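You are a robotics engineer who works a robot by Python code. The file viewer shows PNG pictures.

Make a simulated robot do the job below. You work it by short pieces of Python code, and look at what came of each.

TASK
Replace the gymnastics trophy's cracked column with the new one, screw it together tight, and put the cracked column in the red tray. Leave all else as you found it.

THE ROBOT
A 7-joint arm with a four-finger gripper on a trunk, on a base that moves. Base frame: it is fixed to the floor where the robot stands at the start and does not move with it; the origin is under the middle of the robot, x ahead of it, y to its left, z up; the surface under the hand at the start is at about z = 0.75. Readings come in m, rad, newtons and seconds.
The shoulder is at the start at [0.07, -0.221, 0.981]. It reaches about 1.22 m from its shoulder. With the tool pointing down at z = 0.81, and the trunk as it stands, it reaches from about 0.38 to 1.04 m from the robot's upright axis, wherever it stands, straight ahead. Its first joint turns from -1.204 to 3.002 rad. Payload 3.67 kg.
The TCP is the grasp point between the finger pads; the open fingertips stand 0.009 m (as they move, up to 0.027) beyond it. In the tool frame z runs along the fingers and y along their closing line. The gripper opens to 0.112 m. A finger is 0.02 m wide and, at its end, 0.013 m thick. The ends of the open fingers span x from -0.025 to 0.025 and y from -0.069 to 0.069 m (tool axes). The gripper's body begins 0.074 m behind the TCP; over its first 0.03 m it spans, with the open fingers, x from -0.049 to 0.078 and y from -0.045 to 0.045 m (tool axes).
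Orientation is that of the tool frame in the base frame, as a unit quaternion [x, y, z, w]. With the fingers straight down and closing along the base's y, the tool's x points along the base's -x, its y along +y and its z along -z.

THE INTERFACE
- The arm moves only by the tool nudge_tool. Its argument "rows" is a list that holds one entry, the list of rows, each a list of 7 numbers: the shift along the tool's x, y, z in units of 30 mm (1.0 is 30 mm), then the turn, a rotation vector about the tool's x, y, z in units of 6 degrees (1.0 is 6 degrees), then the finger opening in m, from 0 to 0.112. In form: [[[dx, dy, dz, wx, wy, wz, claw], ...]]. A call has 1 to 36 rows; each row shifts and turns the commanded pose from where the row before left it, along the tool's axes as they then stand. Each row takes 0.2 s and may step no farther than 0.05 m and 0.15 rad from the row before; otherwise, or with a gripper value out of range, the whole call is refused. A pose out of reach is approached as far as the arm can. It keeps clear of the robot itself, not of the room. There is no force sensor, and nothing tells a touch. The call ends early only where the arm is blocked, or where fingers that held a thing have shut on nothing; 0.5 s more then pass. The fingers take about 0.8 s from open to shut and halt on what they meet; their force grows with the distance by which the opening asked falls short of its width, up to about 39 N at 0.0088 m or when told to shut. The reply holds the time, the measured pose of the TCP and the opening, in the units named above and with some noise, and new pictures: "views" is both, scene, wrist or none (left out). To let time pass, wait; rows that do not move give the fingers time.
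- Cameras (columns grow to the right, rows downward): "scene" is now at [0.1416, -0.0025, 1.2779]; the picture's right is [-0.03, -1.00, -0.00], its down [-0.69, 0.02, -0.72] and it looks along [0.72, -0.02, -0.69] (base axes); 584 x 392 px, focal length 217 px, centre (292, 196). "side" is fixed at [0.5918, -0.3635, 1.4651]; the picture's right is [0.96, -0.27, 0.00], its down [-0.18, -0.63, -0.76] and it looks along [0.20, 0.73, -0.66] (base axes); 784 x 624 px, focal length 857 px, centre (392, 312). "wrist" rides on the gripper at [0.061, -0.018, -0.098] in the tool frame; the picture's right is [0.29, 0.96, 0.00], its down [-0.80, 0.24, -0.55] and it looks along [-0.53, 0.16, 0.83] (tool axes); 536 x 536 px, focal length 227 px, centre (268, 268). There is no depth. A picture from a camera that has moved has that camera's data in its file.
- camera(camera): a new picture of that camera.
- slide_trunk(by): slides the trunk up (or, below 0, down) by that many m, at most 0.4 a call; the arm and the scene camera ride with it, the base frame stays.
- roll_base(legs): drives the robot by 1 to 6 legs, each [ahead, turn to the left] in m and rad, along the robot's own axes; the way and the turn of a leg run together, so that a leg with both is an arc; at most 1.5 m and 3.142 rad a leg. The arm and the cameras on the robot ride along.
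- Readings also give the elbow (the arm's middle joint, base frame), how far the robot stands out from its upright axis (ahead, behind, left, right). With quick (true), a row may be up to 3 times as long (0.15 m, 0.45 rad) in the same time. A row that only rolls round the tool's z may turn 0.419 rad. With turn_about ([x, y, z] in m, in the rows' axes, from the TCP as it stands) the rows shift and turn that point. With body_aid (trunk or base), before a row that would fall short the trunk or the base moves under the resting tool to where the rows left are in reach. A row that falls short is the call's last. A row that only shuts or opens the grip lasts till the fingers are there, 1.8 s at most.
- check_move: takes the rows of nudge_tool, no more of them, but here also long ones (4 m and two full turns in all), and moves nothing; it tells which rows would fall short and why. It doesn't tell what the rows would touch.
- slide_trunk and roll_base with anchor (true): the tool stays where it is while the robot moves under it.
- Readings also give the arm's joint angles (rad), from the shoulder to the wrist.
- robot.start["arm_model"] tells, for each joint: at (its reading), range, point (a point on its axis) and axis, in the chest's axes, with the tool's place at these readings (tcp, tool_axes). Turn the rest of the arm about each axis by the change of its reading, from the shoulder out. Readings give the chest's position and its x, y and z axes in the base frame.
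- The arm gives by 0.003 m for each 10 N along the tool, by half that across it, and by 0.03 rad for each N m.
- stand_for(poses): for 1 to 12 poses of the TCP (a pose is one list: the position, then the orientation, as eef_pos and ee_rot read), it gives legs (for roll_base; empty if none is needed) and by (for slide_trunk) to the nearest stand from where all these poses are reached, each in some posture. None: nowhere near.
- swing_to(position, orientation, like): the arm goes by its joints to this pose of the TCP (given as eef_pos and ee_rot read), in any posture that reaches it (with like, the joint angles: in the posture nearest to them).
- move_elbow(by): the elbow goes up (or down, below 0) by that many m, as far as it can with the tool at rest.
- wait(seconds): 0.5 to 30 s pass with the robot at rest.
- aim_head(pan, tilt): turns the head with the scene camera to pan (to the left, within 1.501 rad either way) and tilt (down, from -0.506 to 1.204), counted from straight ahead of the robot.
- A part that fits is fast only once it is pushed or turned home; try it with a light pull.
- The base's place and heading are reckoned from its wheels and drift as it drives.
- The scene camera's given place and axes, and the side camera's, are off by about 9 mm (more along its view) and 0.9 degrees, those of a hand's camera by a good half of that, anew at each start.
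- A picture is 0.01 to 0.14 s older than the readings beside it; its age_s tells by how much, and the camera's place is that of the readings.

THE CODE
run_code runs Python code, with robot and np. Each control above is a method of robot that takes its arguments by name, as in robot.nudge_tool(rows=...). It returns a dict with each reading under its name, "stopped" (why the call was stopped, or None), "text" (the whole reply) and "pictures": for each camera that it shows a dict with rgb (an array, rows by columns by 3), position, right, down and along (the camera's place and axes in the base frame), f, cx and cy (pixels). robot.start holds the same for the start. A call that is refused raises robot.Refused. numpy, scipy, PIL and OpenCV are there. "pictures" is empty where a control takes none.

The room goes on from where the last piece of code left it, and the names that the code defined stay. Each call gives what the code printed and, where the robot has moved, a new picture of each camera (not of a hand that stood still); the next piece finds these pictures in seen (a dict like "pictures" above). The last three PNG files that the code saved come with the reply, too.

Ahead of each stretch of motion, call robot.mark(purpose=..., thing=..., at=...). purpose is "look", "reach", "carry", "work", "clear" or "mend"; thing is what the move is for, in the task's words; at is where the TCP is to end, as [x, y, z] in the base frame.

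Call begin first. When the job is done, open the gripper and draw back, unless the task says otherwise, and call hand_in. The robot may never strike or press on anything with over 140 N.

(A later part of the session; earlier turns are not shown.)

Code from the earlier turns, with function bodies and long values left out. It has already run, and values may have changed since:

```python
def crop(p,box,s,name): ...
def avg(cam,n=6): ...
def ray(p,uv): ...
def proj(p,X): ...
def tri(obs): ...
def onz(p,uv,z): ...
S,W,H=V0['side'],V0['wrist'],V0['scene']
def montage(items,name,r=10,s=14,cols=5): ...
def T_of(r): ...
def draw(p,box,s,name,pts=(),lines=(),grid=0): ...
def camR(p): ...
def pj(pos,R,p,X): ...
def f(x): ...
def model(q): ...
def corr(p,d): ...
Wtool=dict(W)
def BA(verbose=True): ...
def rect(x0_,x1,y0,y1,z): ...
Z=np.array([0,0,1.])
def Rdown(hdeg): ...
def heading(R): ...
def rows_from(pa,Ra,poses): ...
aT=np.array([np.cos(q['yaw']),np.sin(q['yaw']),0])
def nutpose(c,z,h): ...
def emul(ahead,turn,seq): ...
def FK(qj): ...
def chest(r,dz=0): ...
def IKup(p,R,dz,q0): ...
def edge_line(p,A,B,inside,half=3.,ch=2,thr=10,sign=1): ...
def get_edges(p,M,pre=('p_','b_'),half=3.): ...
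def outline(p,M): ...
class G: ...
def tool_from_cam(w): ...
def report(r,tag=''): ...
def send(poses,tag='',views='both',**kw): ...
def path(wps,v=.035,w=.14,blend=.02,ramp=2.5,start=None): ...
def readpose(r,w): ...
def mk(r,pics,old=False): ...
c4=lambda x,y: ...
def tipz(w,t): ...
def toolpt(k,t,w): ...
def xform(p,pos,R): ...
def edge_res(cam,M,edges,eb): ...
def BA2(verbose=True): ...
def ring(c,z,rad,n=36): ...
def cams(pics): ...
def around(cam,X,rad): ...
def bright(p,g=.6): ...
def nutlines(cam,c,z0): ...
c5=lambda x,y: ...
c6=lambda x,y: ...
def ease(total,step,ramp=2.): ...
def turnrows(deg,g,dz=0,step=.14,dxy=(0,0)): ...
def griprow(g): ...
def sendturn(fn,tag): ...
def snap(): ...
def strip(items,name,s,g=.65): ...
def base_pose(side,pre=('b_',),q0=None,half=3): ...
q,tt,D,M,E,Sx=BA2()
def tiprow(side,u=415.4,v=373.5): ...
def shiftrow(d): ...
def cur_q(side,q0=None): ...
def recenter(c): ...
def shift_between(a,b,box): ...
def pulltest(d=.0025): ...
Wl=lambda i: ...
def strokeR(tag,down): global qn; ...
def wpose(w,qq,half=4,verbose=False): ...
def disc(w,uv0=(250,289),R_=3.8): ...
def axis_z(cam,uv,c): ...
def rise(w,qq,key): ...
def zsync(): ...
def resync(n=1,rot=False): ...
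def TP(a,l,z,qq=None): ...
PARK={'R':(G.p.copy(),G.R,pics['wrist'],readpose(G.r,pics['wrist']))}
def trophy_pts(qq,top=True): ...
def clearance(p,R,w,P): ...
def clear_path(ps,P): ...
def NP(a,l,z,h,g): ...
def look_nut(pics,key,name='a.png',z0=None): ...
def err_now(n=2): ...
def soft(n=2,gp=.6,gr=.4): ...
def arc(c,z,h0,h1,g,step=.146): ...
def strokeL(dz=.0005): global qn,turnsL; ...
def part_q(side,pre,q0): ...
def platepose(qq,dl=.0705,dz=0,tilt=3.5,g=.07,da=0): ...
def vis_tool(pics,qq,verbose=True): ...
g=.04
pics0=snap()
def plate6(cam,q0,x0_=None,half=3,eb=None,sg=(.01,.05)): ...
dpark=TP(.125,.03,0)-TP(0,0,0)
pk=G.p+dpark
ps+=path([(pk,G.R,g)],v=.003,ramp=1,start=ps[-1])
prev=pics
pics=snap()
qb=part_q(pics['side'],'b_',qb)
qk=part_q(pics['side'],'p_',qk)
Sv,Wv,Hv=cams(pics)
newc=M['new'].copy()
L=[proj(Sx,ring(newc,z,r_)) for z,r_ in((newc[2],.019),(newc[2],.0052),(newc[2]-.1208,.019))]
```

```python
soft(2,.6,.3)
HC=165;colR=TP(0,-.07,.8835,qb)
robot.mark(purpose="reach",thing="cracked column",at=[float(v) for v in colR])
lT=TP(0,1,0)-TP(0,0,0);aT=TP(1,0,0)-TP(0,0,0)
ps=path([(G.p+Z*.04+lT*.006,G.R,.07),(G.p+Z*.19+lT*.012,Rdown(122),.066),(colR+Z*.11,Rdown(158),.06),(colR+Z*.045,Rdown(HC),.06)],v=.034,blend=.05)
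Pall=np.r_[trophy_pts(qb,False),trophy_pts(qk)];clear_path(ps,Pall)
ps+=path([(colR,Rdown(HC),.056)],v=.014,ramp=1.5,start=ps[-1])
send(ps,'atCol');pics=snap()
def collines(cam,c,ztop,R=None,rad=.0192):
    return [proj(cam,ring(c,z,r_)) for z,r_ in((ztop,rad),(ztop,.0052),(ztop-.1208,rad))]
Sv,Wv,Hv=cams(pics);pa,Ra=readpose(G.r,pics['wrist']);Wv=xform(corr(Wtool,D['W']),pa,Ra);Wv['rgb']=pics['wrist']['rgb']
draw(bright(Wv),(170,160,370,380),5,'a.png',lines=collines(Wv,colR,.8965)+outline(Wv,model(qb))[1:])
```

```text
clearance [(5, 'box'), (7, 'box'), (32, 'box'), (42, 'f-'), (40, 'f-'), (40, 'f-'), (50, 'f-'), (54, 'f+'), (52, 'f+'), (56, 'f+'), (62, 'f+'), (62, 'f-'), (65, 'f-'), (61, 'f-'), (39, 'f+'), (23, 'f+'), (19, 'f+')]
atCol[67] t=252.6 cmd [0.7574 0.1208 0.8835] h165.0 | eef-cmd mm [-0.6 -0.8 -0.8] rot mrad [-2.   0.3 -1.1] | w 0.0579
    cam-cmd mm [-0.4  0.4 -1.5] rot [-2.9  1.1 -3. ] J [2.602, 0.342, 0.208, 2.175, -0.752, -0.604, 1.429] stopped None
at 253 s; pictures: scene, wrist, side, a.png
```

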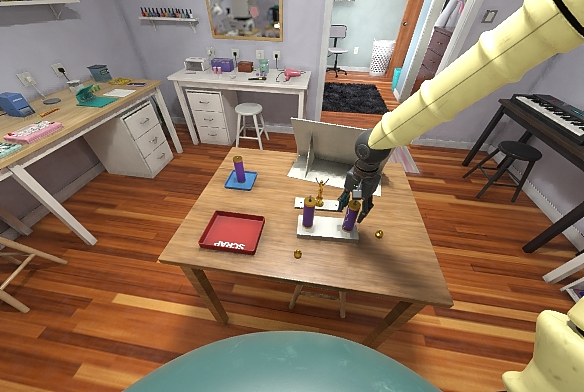

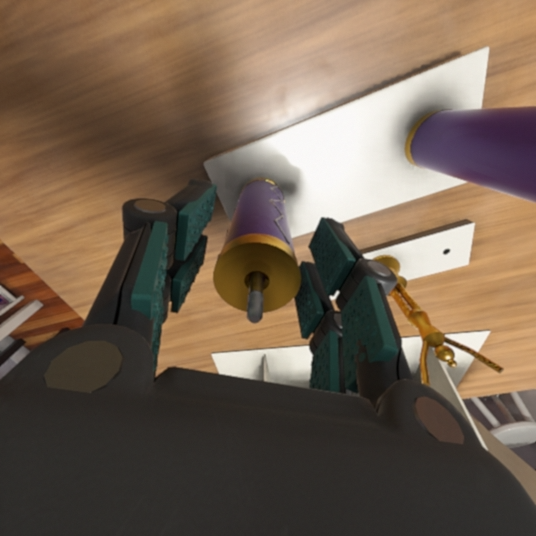

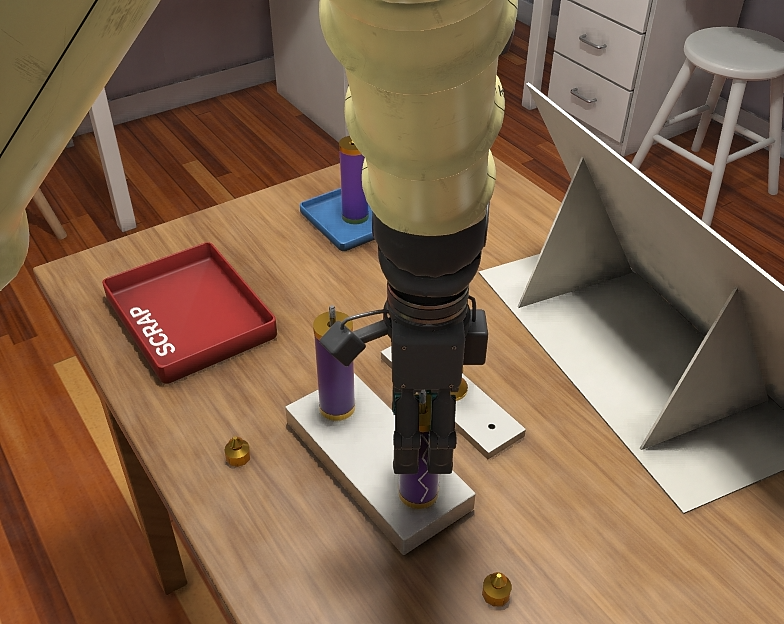

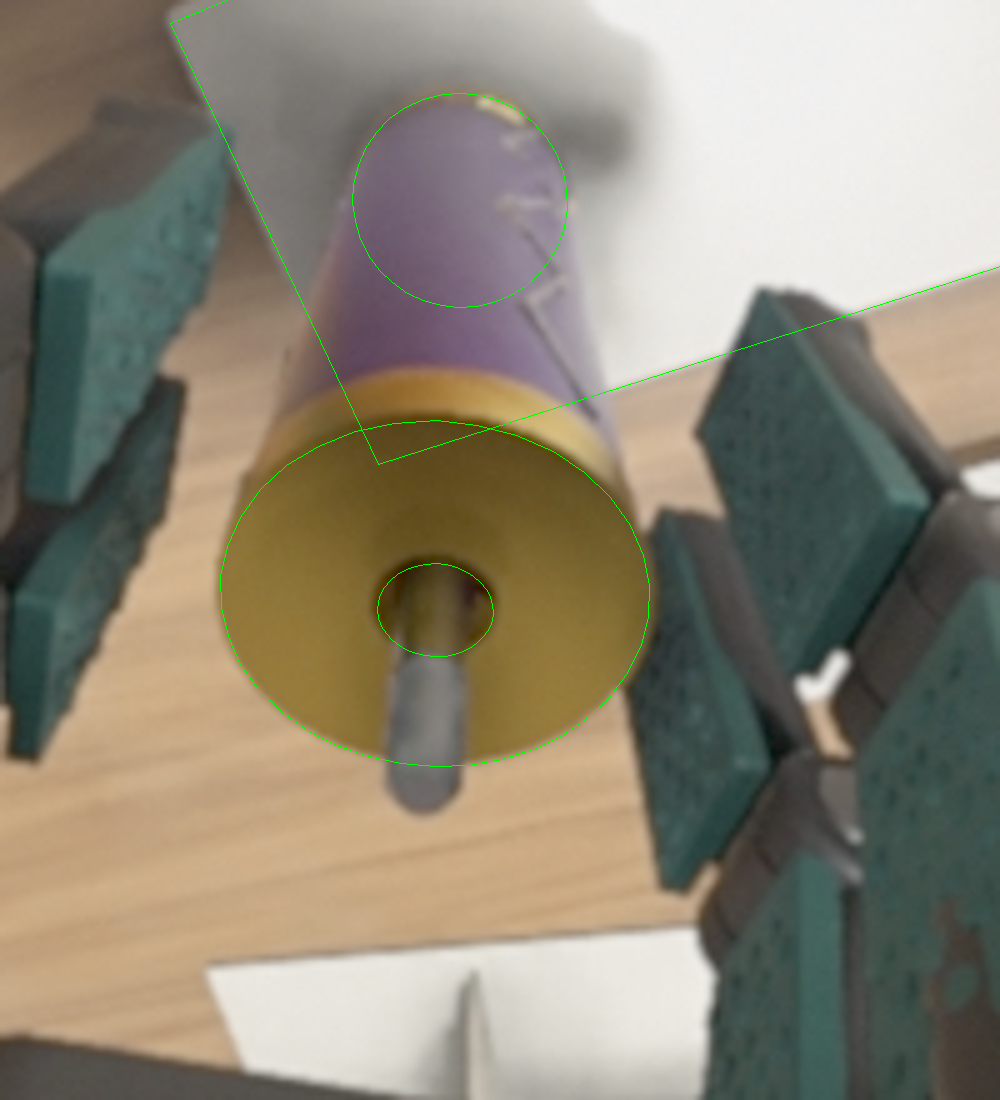

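```python
g=.029;send([(G.p,G.R,g)],'gripCol');picsC=snap();COL0=(G.p.copy(),G.R,readpose(G.r,picsC['wrist']))
red=np.array([.567,.463,0])
robot.mark(purpose="carry",thing="cracked column",at=[.567,.463,.86])
send(path([(G.p+Z*.15,G.R,g)],v=.016,ramp=3),'liftCol');pics=snap();i_colabove=len(G.log)-1
qb=part_q(pics['side'],'b_',qb)
strip([(picsC['wrist'],(190,160,330,330)),(pics['wrist'],(190,160,330,330))],'a.png',6)
strip([(pics['side'],(370,250,490,540))],'b.png',5)
```

```text
gripCol[68] t=253.1 cmd [0.7574 0.1208 0.8835] h165.0 | eef-cmd mm [-0.3 -0.9 -0.9] rot mrad [ 0.   0.  -1.1] | w 0.0354
    cam-cmd mm [-0.1  0.2 -1.6] rot [-2.6  1.1 -2.9] J [2.602, 0.344, 0.206, 2.175, -0.752, -0.604, 1.429] stopped None
liftCol[69] t=256.2 cmd [0.7574 0.1208 1.0335] h165.0 | eef-cmd mm [-1.1  0.2 -0.4] rot mrad [-2.   0.3 -1.1] | w 0.0354
    cam-cmd mm [-0.2  0.   0.3] rot [-1.8  2.6 -2.3] J [2.822, 0.424, 0.286, 2.108, -0.623, -0.918, 1.339] stopped None
b_ shift [ 4.86 -2.95 20.85] 4 0.19
at 256 s; pictures: scene, wrist, side, a.png, b.png
```

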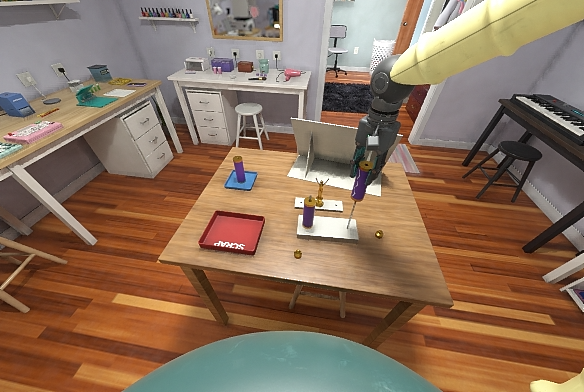

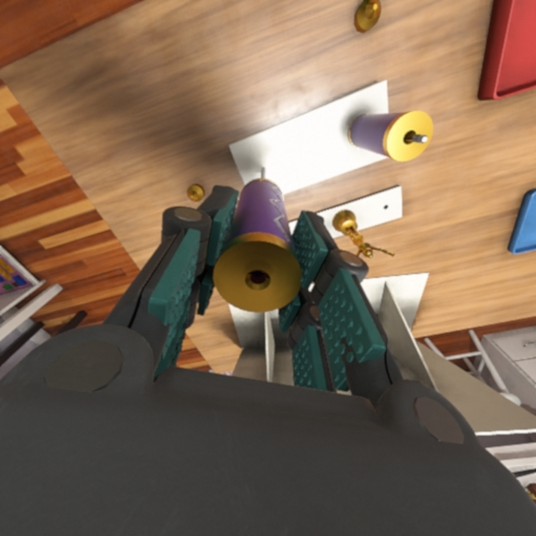

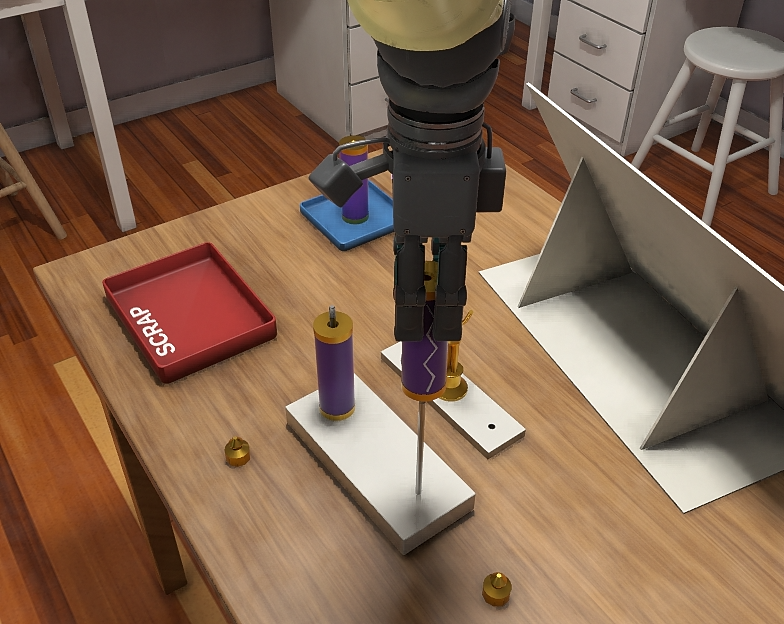

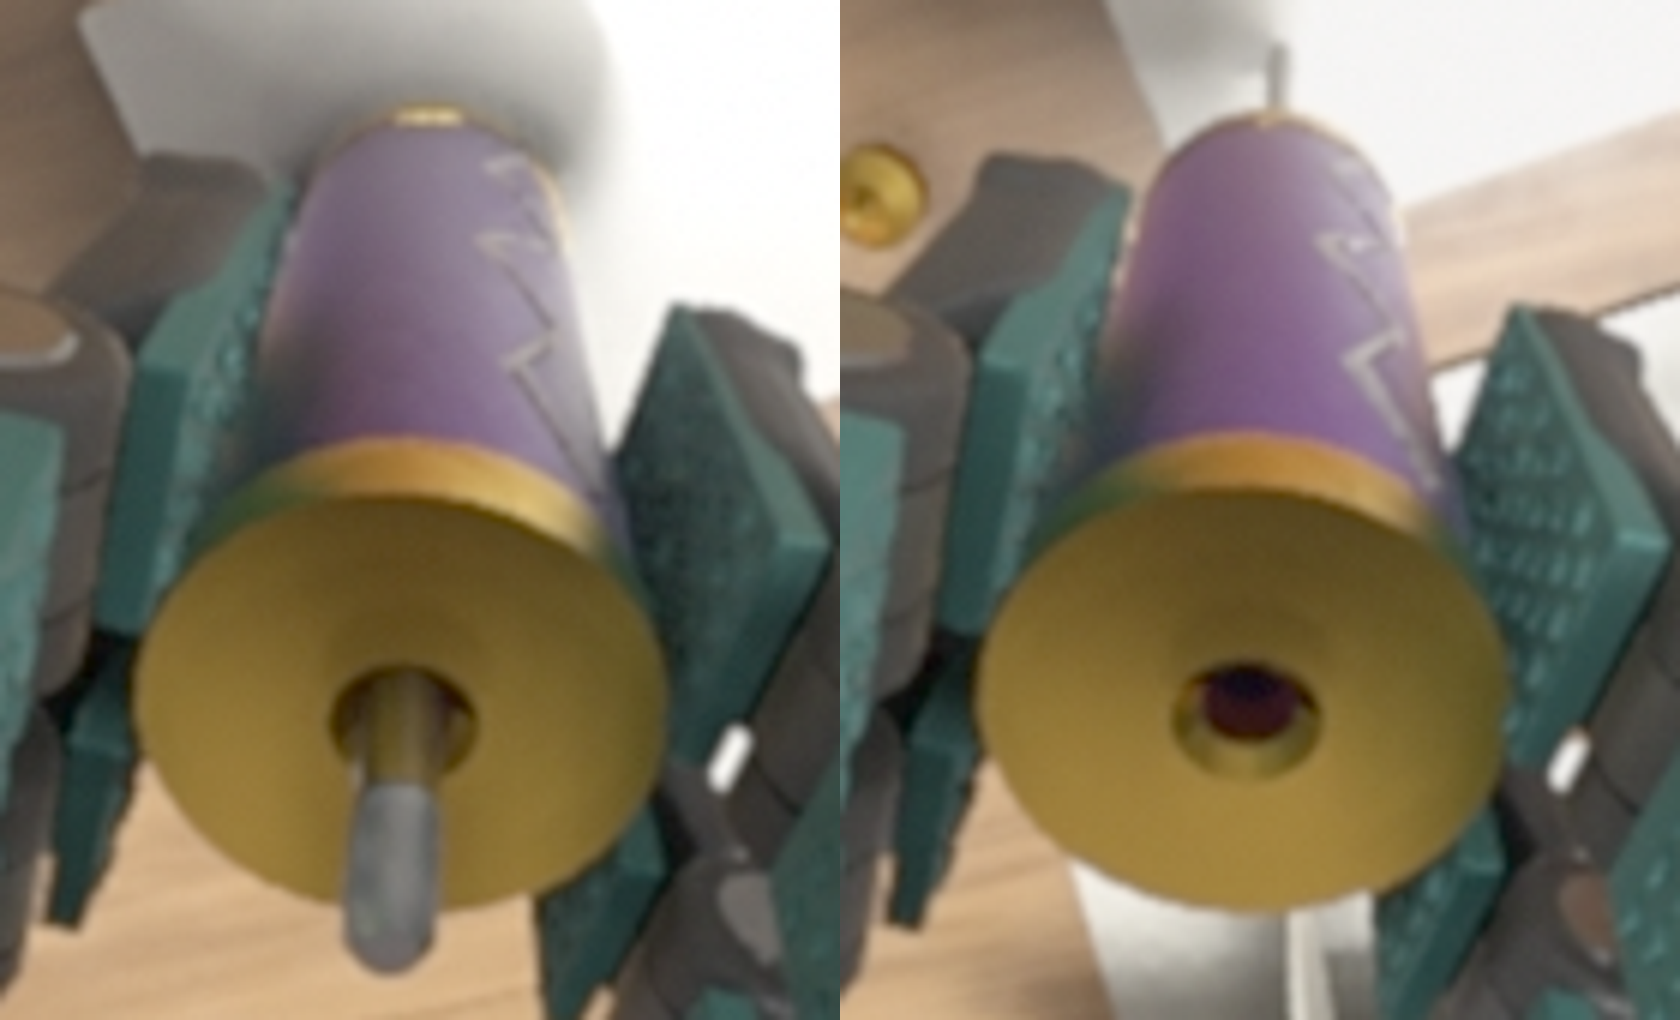

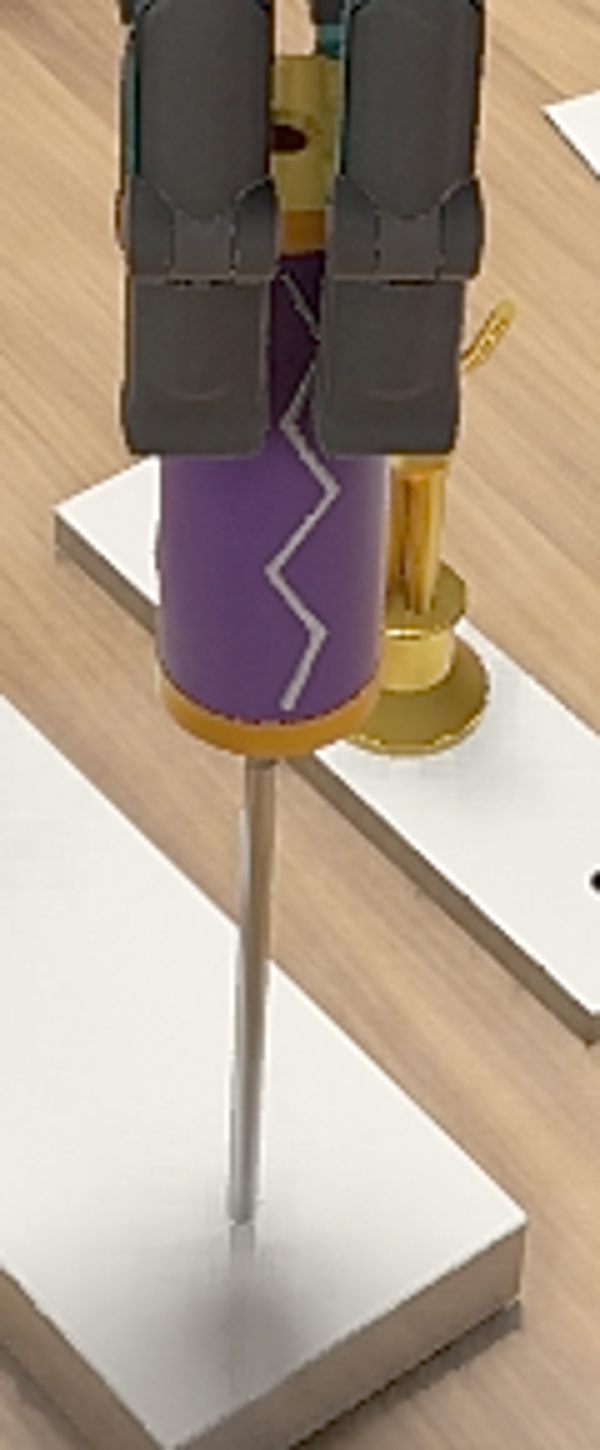

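```python
COLA=(G.p.copy(),G.R,readpose(G.r,pics['wrist']))
ps=path([(G.p+Z*.026,G.R,g),(red+Z*1.045,Rdown(175),g),(red+Z*.875,Rdown(180),g)],v=.034,blend=.06,ramp=3)
ps+=path([(red+Z*.860,Rdown(180),g)],v=.004,ramp=1,start=ps[-1])
print([np.round(p,3).tolist() for p,_,_ in ps[:10]])
t_=robot.check_move(rows=[rows_from(G.p,G.R,ps)])['text'];print(t_);assert 'every row' in t_
send(ps,'red');pics=snap()
strip([(pics['side'],(90,150,290,390))],'a.png',4)
```

```text
[[0.757, 0.121, 1.039], [0.757, 0.122, 1.054], [0.746, 0.141, 1.059], [0.73, 0.169, 1.057], [0.715, 0.198, 1.056], [0.699, 0.226, 1.055], [0.683, 0.255, 1.054], [0.667, 0.283, 1.053], [0.651, 0.312, 1.051], [0.635, 0.341, 1.05]]
every row is in reach
red[70] t=261.7 cmd [0.567 0.463 0.86 ] h180.0 | eef-cmd mm [-1.3 -0.2  0.3] rot mrad [-4.  0. -6.] | w 0.0354
    cam-cmd mm [ 0.1  1.  -0.6] rot [-4.8  0.4 -5.8] J [2.435, -0.204, 0.658, 1.869, -0.478, -0.644, 1.532] stopped None
at 262 s; pictures: scene, wrist, side, a.png
```

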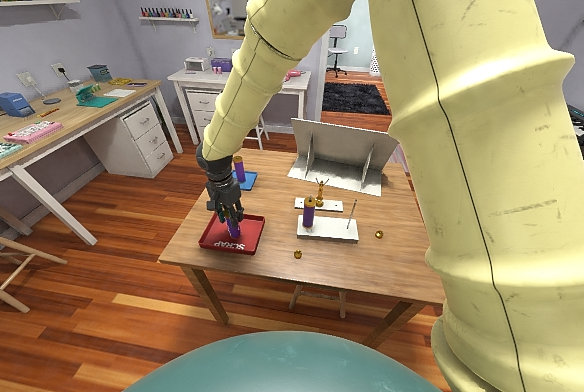

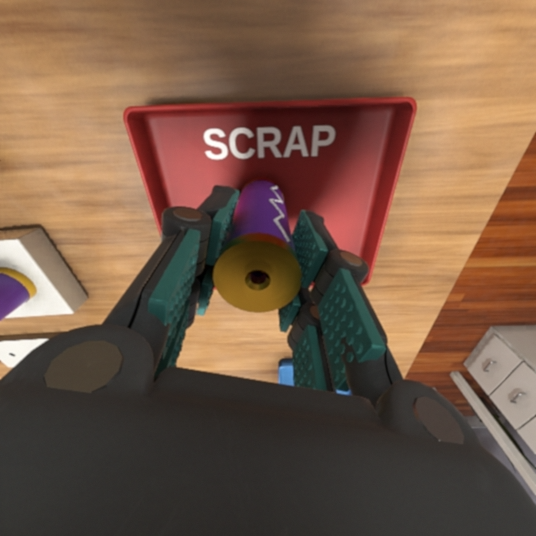

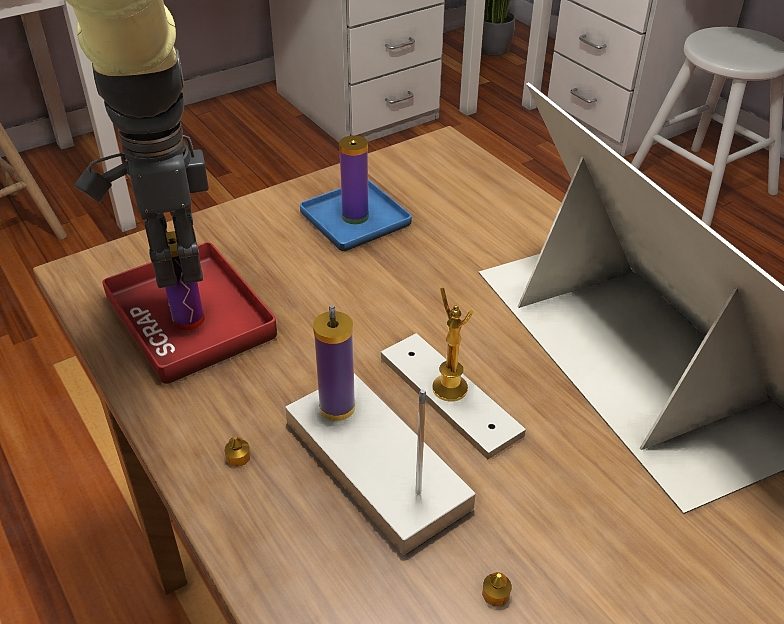

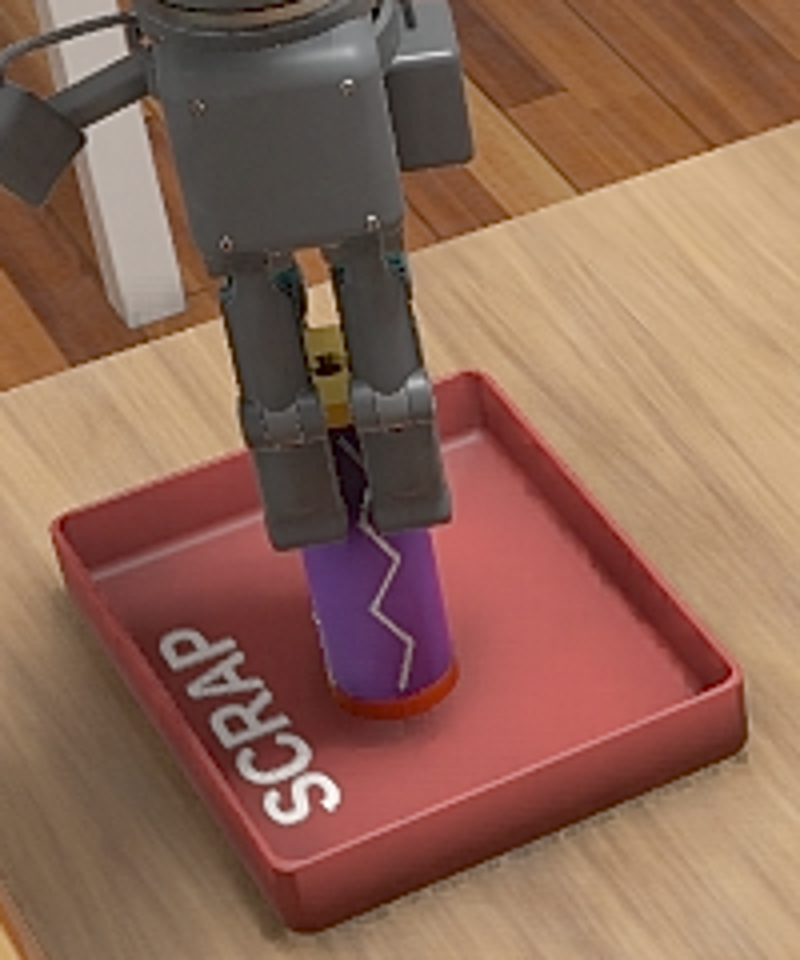

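```python
prev=pics;send([(G.p-Z*.001,G.R,g),(G.p-Z*.002,G.R,g)],'down');p1_=snap();print(shift_between(prev['side'],p1_['side'],(165,288,208,334)))
robot.mark(purpose="clear",thing="cracked column",at=[.567,.463,.94])
send([(G.p,G.R,.06)],'open');pics=snap();print(shift_between(p1_['side'],pics['side'],(165,296,208,334)))
newc=onz(Sx,(353.6,142.6),.8735);print(newc)
nc=np.r_[newc[:2],0]
ps=path([(G.p+Z*.085,G.R,.06),(nc+Z*.95,Rdown(180),.064),(nc+Z*.915,Rdown(180),.064)],v=.034,blend=.035,ramp=2.5)
print(robot.check_move(rows=[rows_from(G.p,G.R,ps+[(nc+Z*.86,Rdown(180),.06),(nc+Z*.93,Rdown(180),.06),(np.array([.80,.5,1.055]),Rdown(176),.06)])])['text'])
print([np.round(p,3).tolist() for p,_,_ in ps[:6]])
```

```text
down[71] t=262.7 cmd [0.567 0.463 0.858] h180.0 | eef-cmd mm [-1.8 -0.3  0.9] rot mrad [0. 0. 6.] | w 0.0354
    cam-cmd mm [-1.1 -0.9  0.2] rot [-1.6 -0.4  1.2] J [2.433, -0.202, 0.656, 1.871, -0.482, -0.641, 1.527] stopped None
[-0.06  0.64]
open[72] t=263.2 cmd [0.567 0.463 0.858] h180.0 | eef-cmd mm [-1.1 -0.3 -0.8] rot mrad [0. 0. 6.] | w 0.0598
    cam-cmd mm [-1.  -0.3 -0.3] rot [-0.7 -0.3  0.9] J [2.431, -0.204, 0.656, 1.871, -0.482, -0.639, 1.525] stopped None
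[ 0.28 -0.31]
[0.8193 0.6249 0.8735]
every row is in reach
[[0.567, 0.463, 0.865], [0.567, 0.463, 0.885], [0.568, 0.463, 0.917], [0.578, 0.47, 0.938], [0.602, 0.485, 0.944], [0.63, 0.503, 0.945]]
at 263 s; pictures: scene, wrist, side
```

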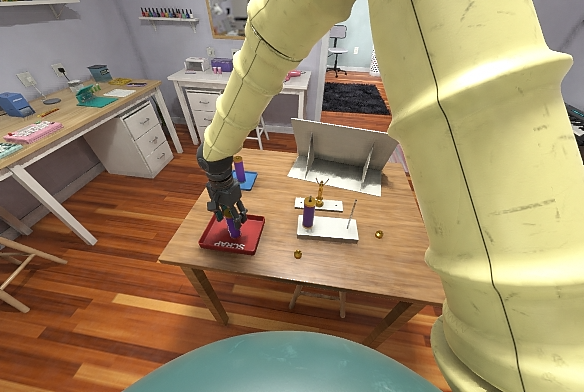

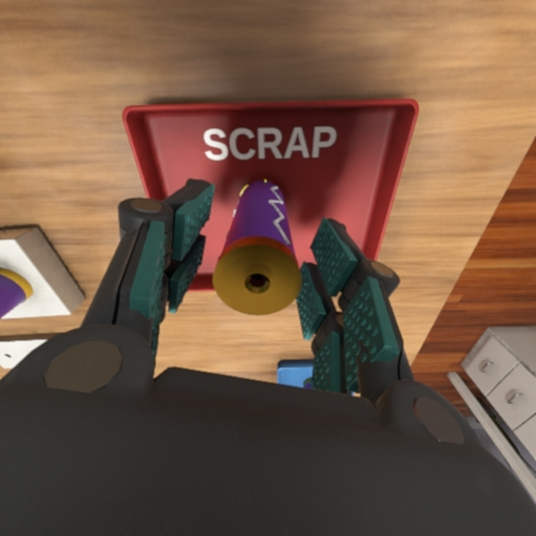

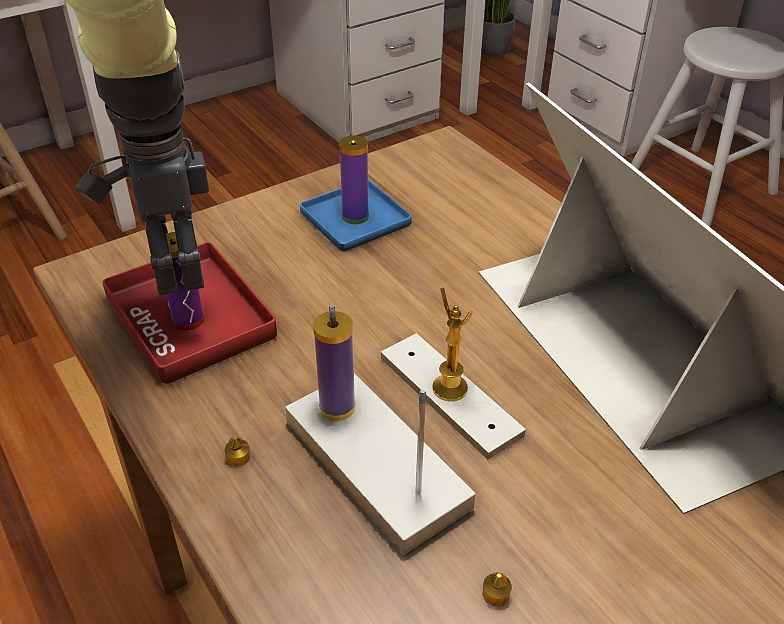

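```python
robot.mark(purpose="reach",thing="new column",at=[float(nc[0]),float(nc[1]),.86])
send(ps,'preNew');pics=snap()
def wcam(pics,r=None):
    pa,Ra=readpose(r or G.r,pics['wrist']);Wv=xform(corr(Wtool,D['W']),pa,Ra);Wv['rgb']=pics['wrist']['rgb'];return Wv,pa,Ra
Wv,pa,Ra=wcam(pics)
draw(bright(Wv),(190,150,340,300),7,'a.png',lines=collines(Wv,newc,.8735))
strip([(pics['side'],(290,20,430,260))],'b.png',4)
```

```text
preNew[73] t=266.5 cmd [0.8193 0.6249 0.915 ] h180.0 | eef-cmd mm [-3.8 -1.5 -1.9] rot mrad [ 2. -2.  6.] | w 0.0627
    cam-cmd mm [-1.6 -0.2 -0.7] rot [-0.2 -3.6  2.3] J [2.054, -0.215, 0.618, 0.962, -0.487, -1.18, 1.183] stopped None
at 267 s; pictures: scene, wrist, side, a.png, b.png
```

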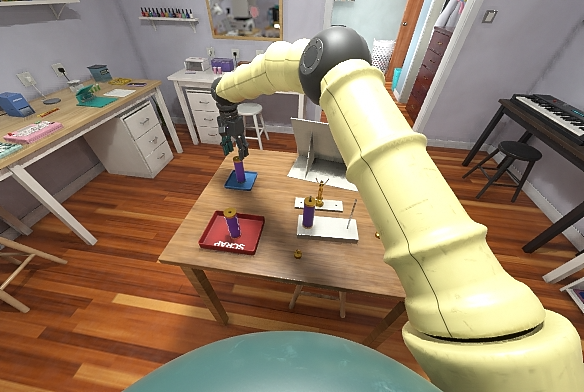

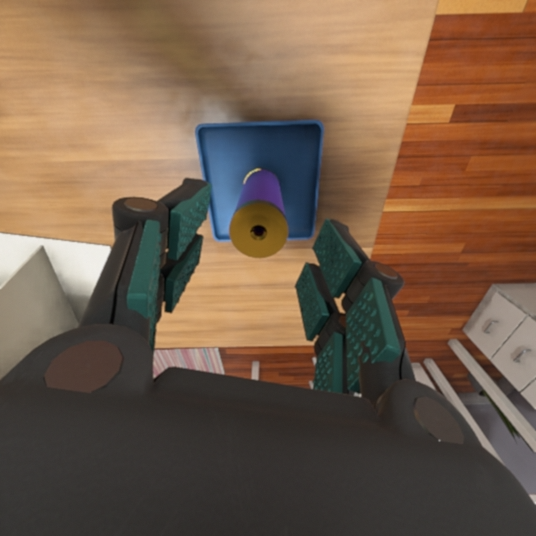

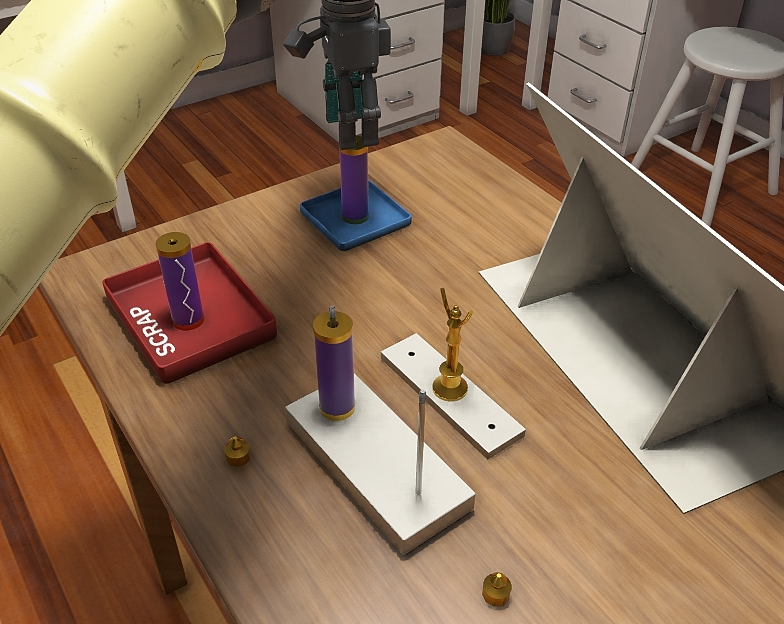

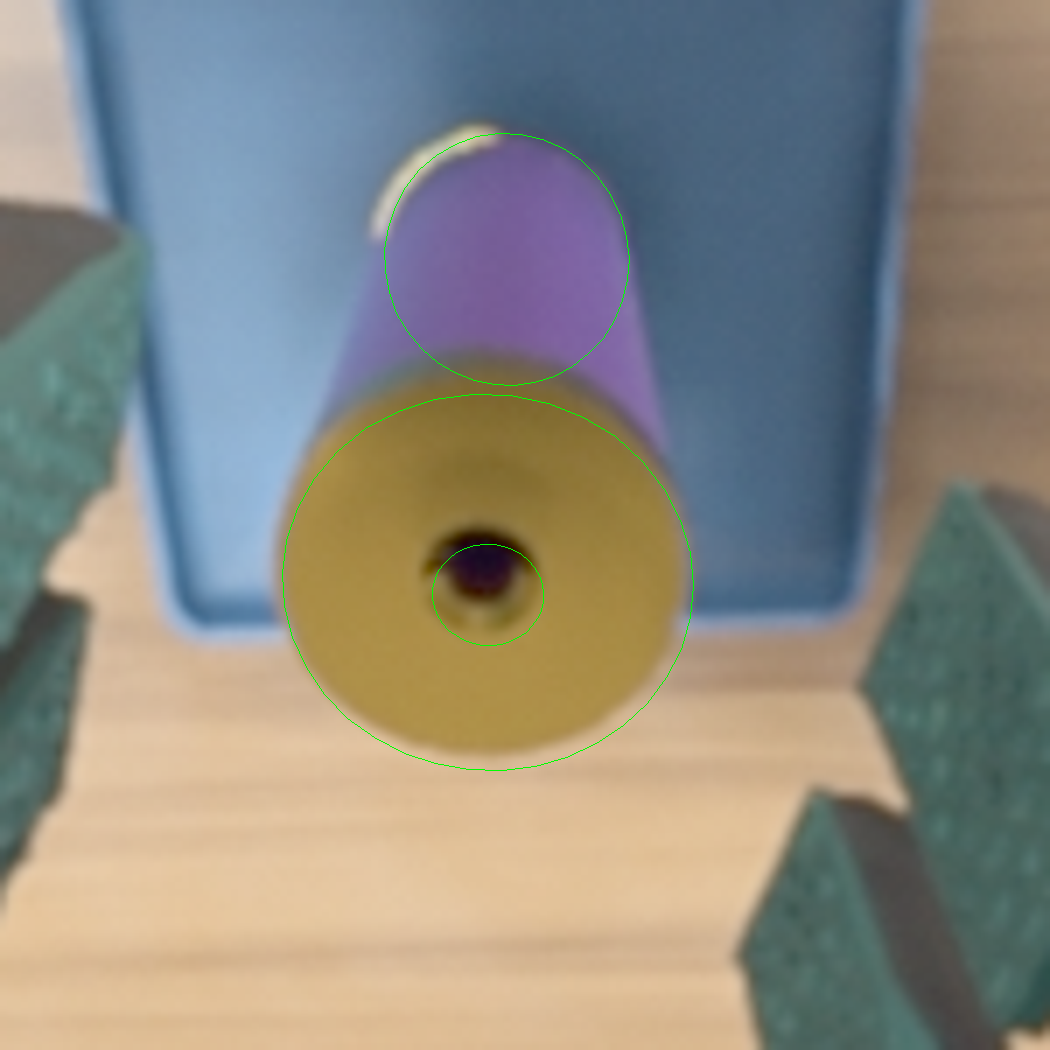

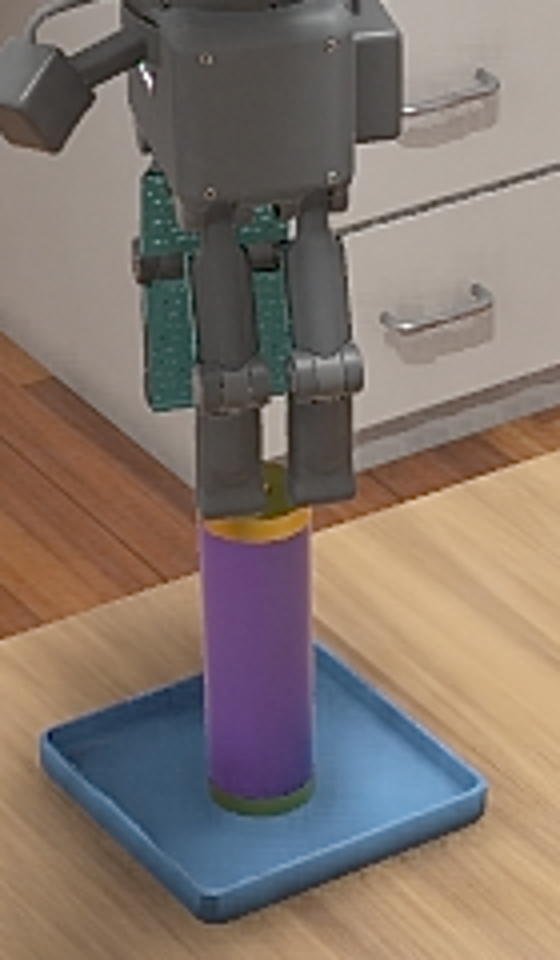

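```python
c=onz(Wv,(258.9,232.6),.8732);print(c);G.p=pa.copy()
send(path([(np.r_[c[:2],.8592],Rdown(180),.056)],v=.014,ramp=2),'atNew');pics=snap()
s_=shift_between(Wl(67),pics['wrist'],(212,232,304,275));print(s_)
strip([(Wl(67),(190,160,330,330)),(pics['wrist'],(190,160,330,330))],'a.png',6)
```

```text
[0.8179 0.6239 0.8732]
atNew[74] t=268.1 cmd [0.8179 0.6239 0.8592] h180.0 | eef-cmd mm [1.1 0.7 1.4] rot mrad [ 0. -2.  6.] | w 0.0576
    cam-cmd mm [ 1.5 -0.1  2. ] rot [-1.4 -1.7  1.2] J [2.0, -0.229, 0.585, 0.963, -0.49, -1.119, 1.183] stopped None
[ 0.24 -1.75]
at 268 s; pictures: scene, wrist, side, a.png
```

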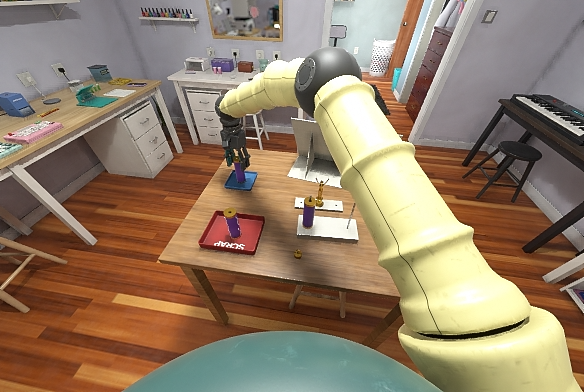

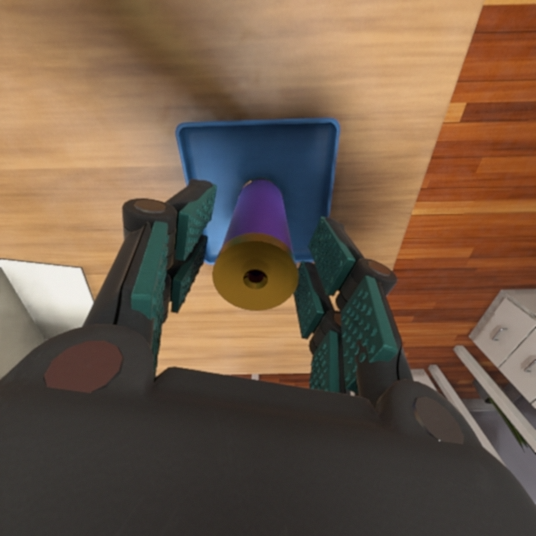

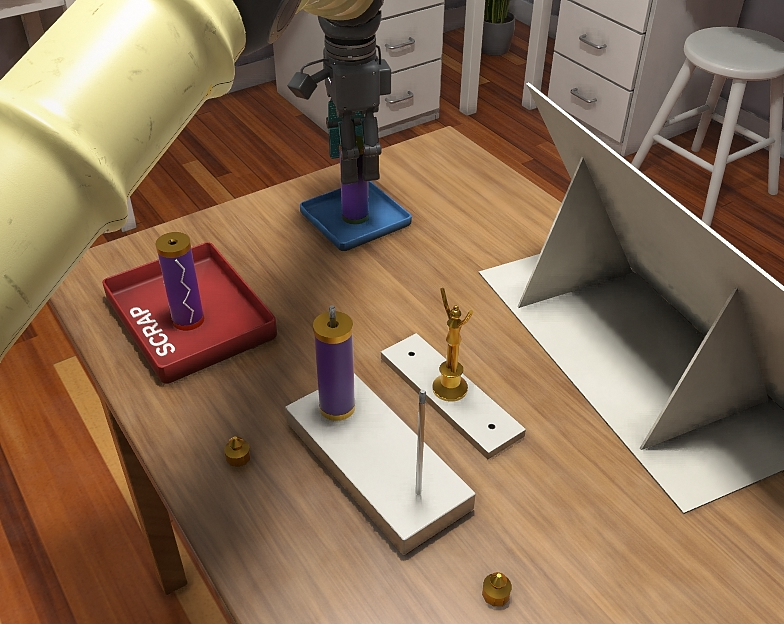

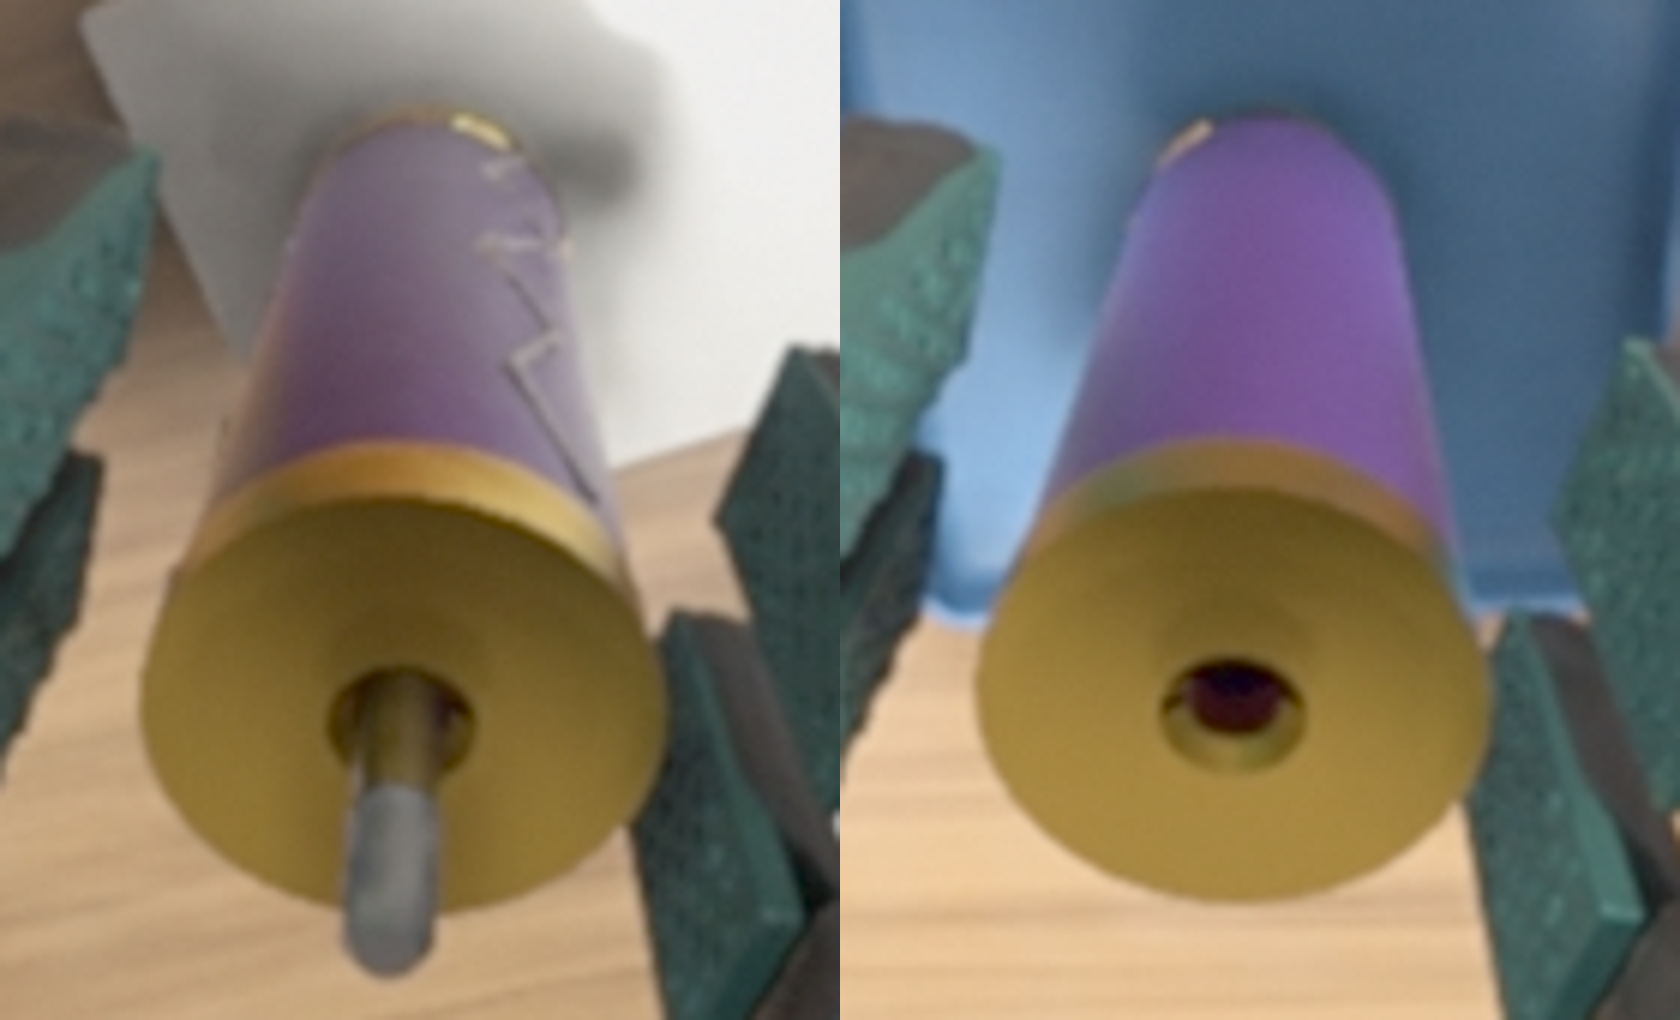

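```python
soft(1,1.,.3);g=.029
send([(G.p,G.R,g)],'gripNew')
robot.mark(purpose="carry",thing="new column",at=[float(v) for v in COL0[0]])
pA=COLA[0]
ps=path([(G.p+Z*.07,G.R,g),(np.array([.80,.47,1.06]),Rdown(175),g),(pA+Z*.03,Rdown(HC),g),(pA+Z*.002,Rdown(HC),g)],v=.034,blend=.05,ramp=3.5)
t_=robot.check_move(rows=[rows_from(G.p,G.R,ps)])['text'];print(t_);assert 'every row' in t_
print([np.round(p,3).tolist() for p,_,_ in ps[-7:]])
send(ps,'aboveRod');pics=snap();ref=G.log[i_colabove]['pics']
strip([(ref['wrist'],(190,130,330,330)),(pics['wrist'],(190,130,330,330))],'a.png',6)
strip([(ref['side'],(385,300,465,440)),(pics['side'],(385,300,465,440))],'b.png',9)
```

```text
gripNew[75] t=268.9 cmd [0.8192 0.6242 0.8609] h180.1 | eef-cmd mm [ 0.1  0.5 -0.7] rot mrad [ 0.2 -1.5  4.9] | w 0.0364
    cam-cmd mm [ 0.5 -0.2 -0.1] rot [-1.1 -1.1  0.2] J [1.998, -0.229, 0.585, 0.963, -0.49, -1.119, 1.183] stopped None
every row is in reach
[[0.771, 0.235, 1.062], [0.767, 0.202, 1.063], [0.763, 0.169, 1.063], [0.759, 0.136, 1.063], [0.757, 0.121, 1.054], [0.757, 0.121, 1.04], [0.757, 0.121, 1.035]]
aboveRod[76] t=273.9 cmd [0.7574 0.1208 1.0355] h165.0 | eef-cmd mm [-1.3  0.1 -1.3] rot mrad [-3.7  2.5 -5. ] | w 0.0364
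    cam-cmd mm [ 0.3  1.3 -1.9] rot [-4.5  4.4 -5. ] J [2.822, 0.424, 0.29, 2.108, -0.623, -0.923, 1.342] stopped None
at 274 s; pictures: scene, wrist, side, a.png, b.png
```

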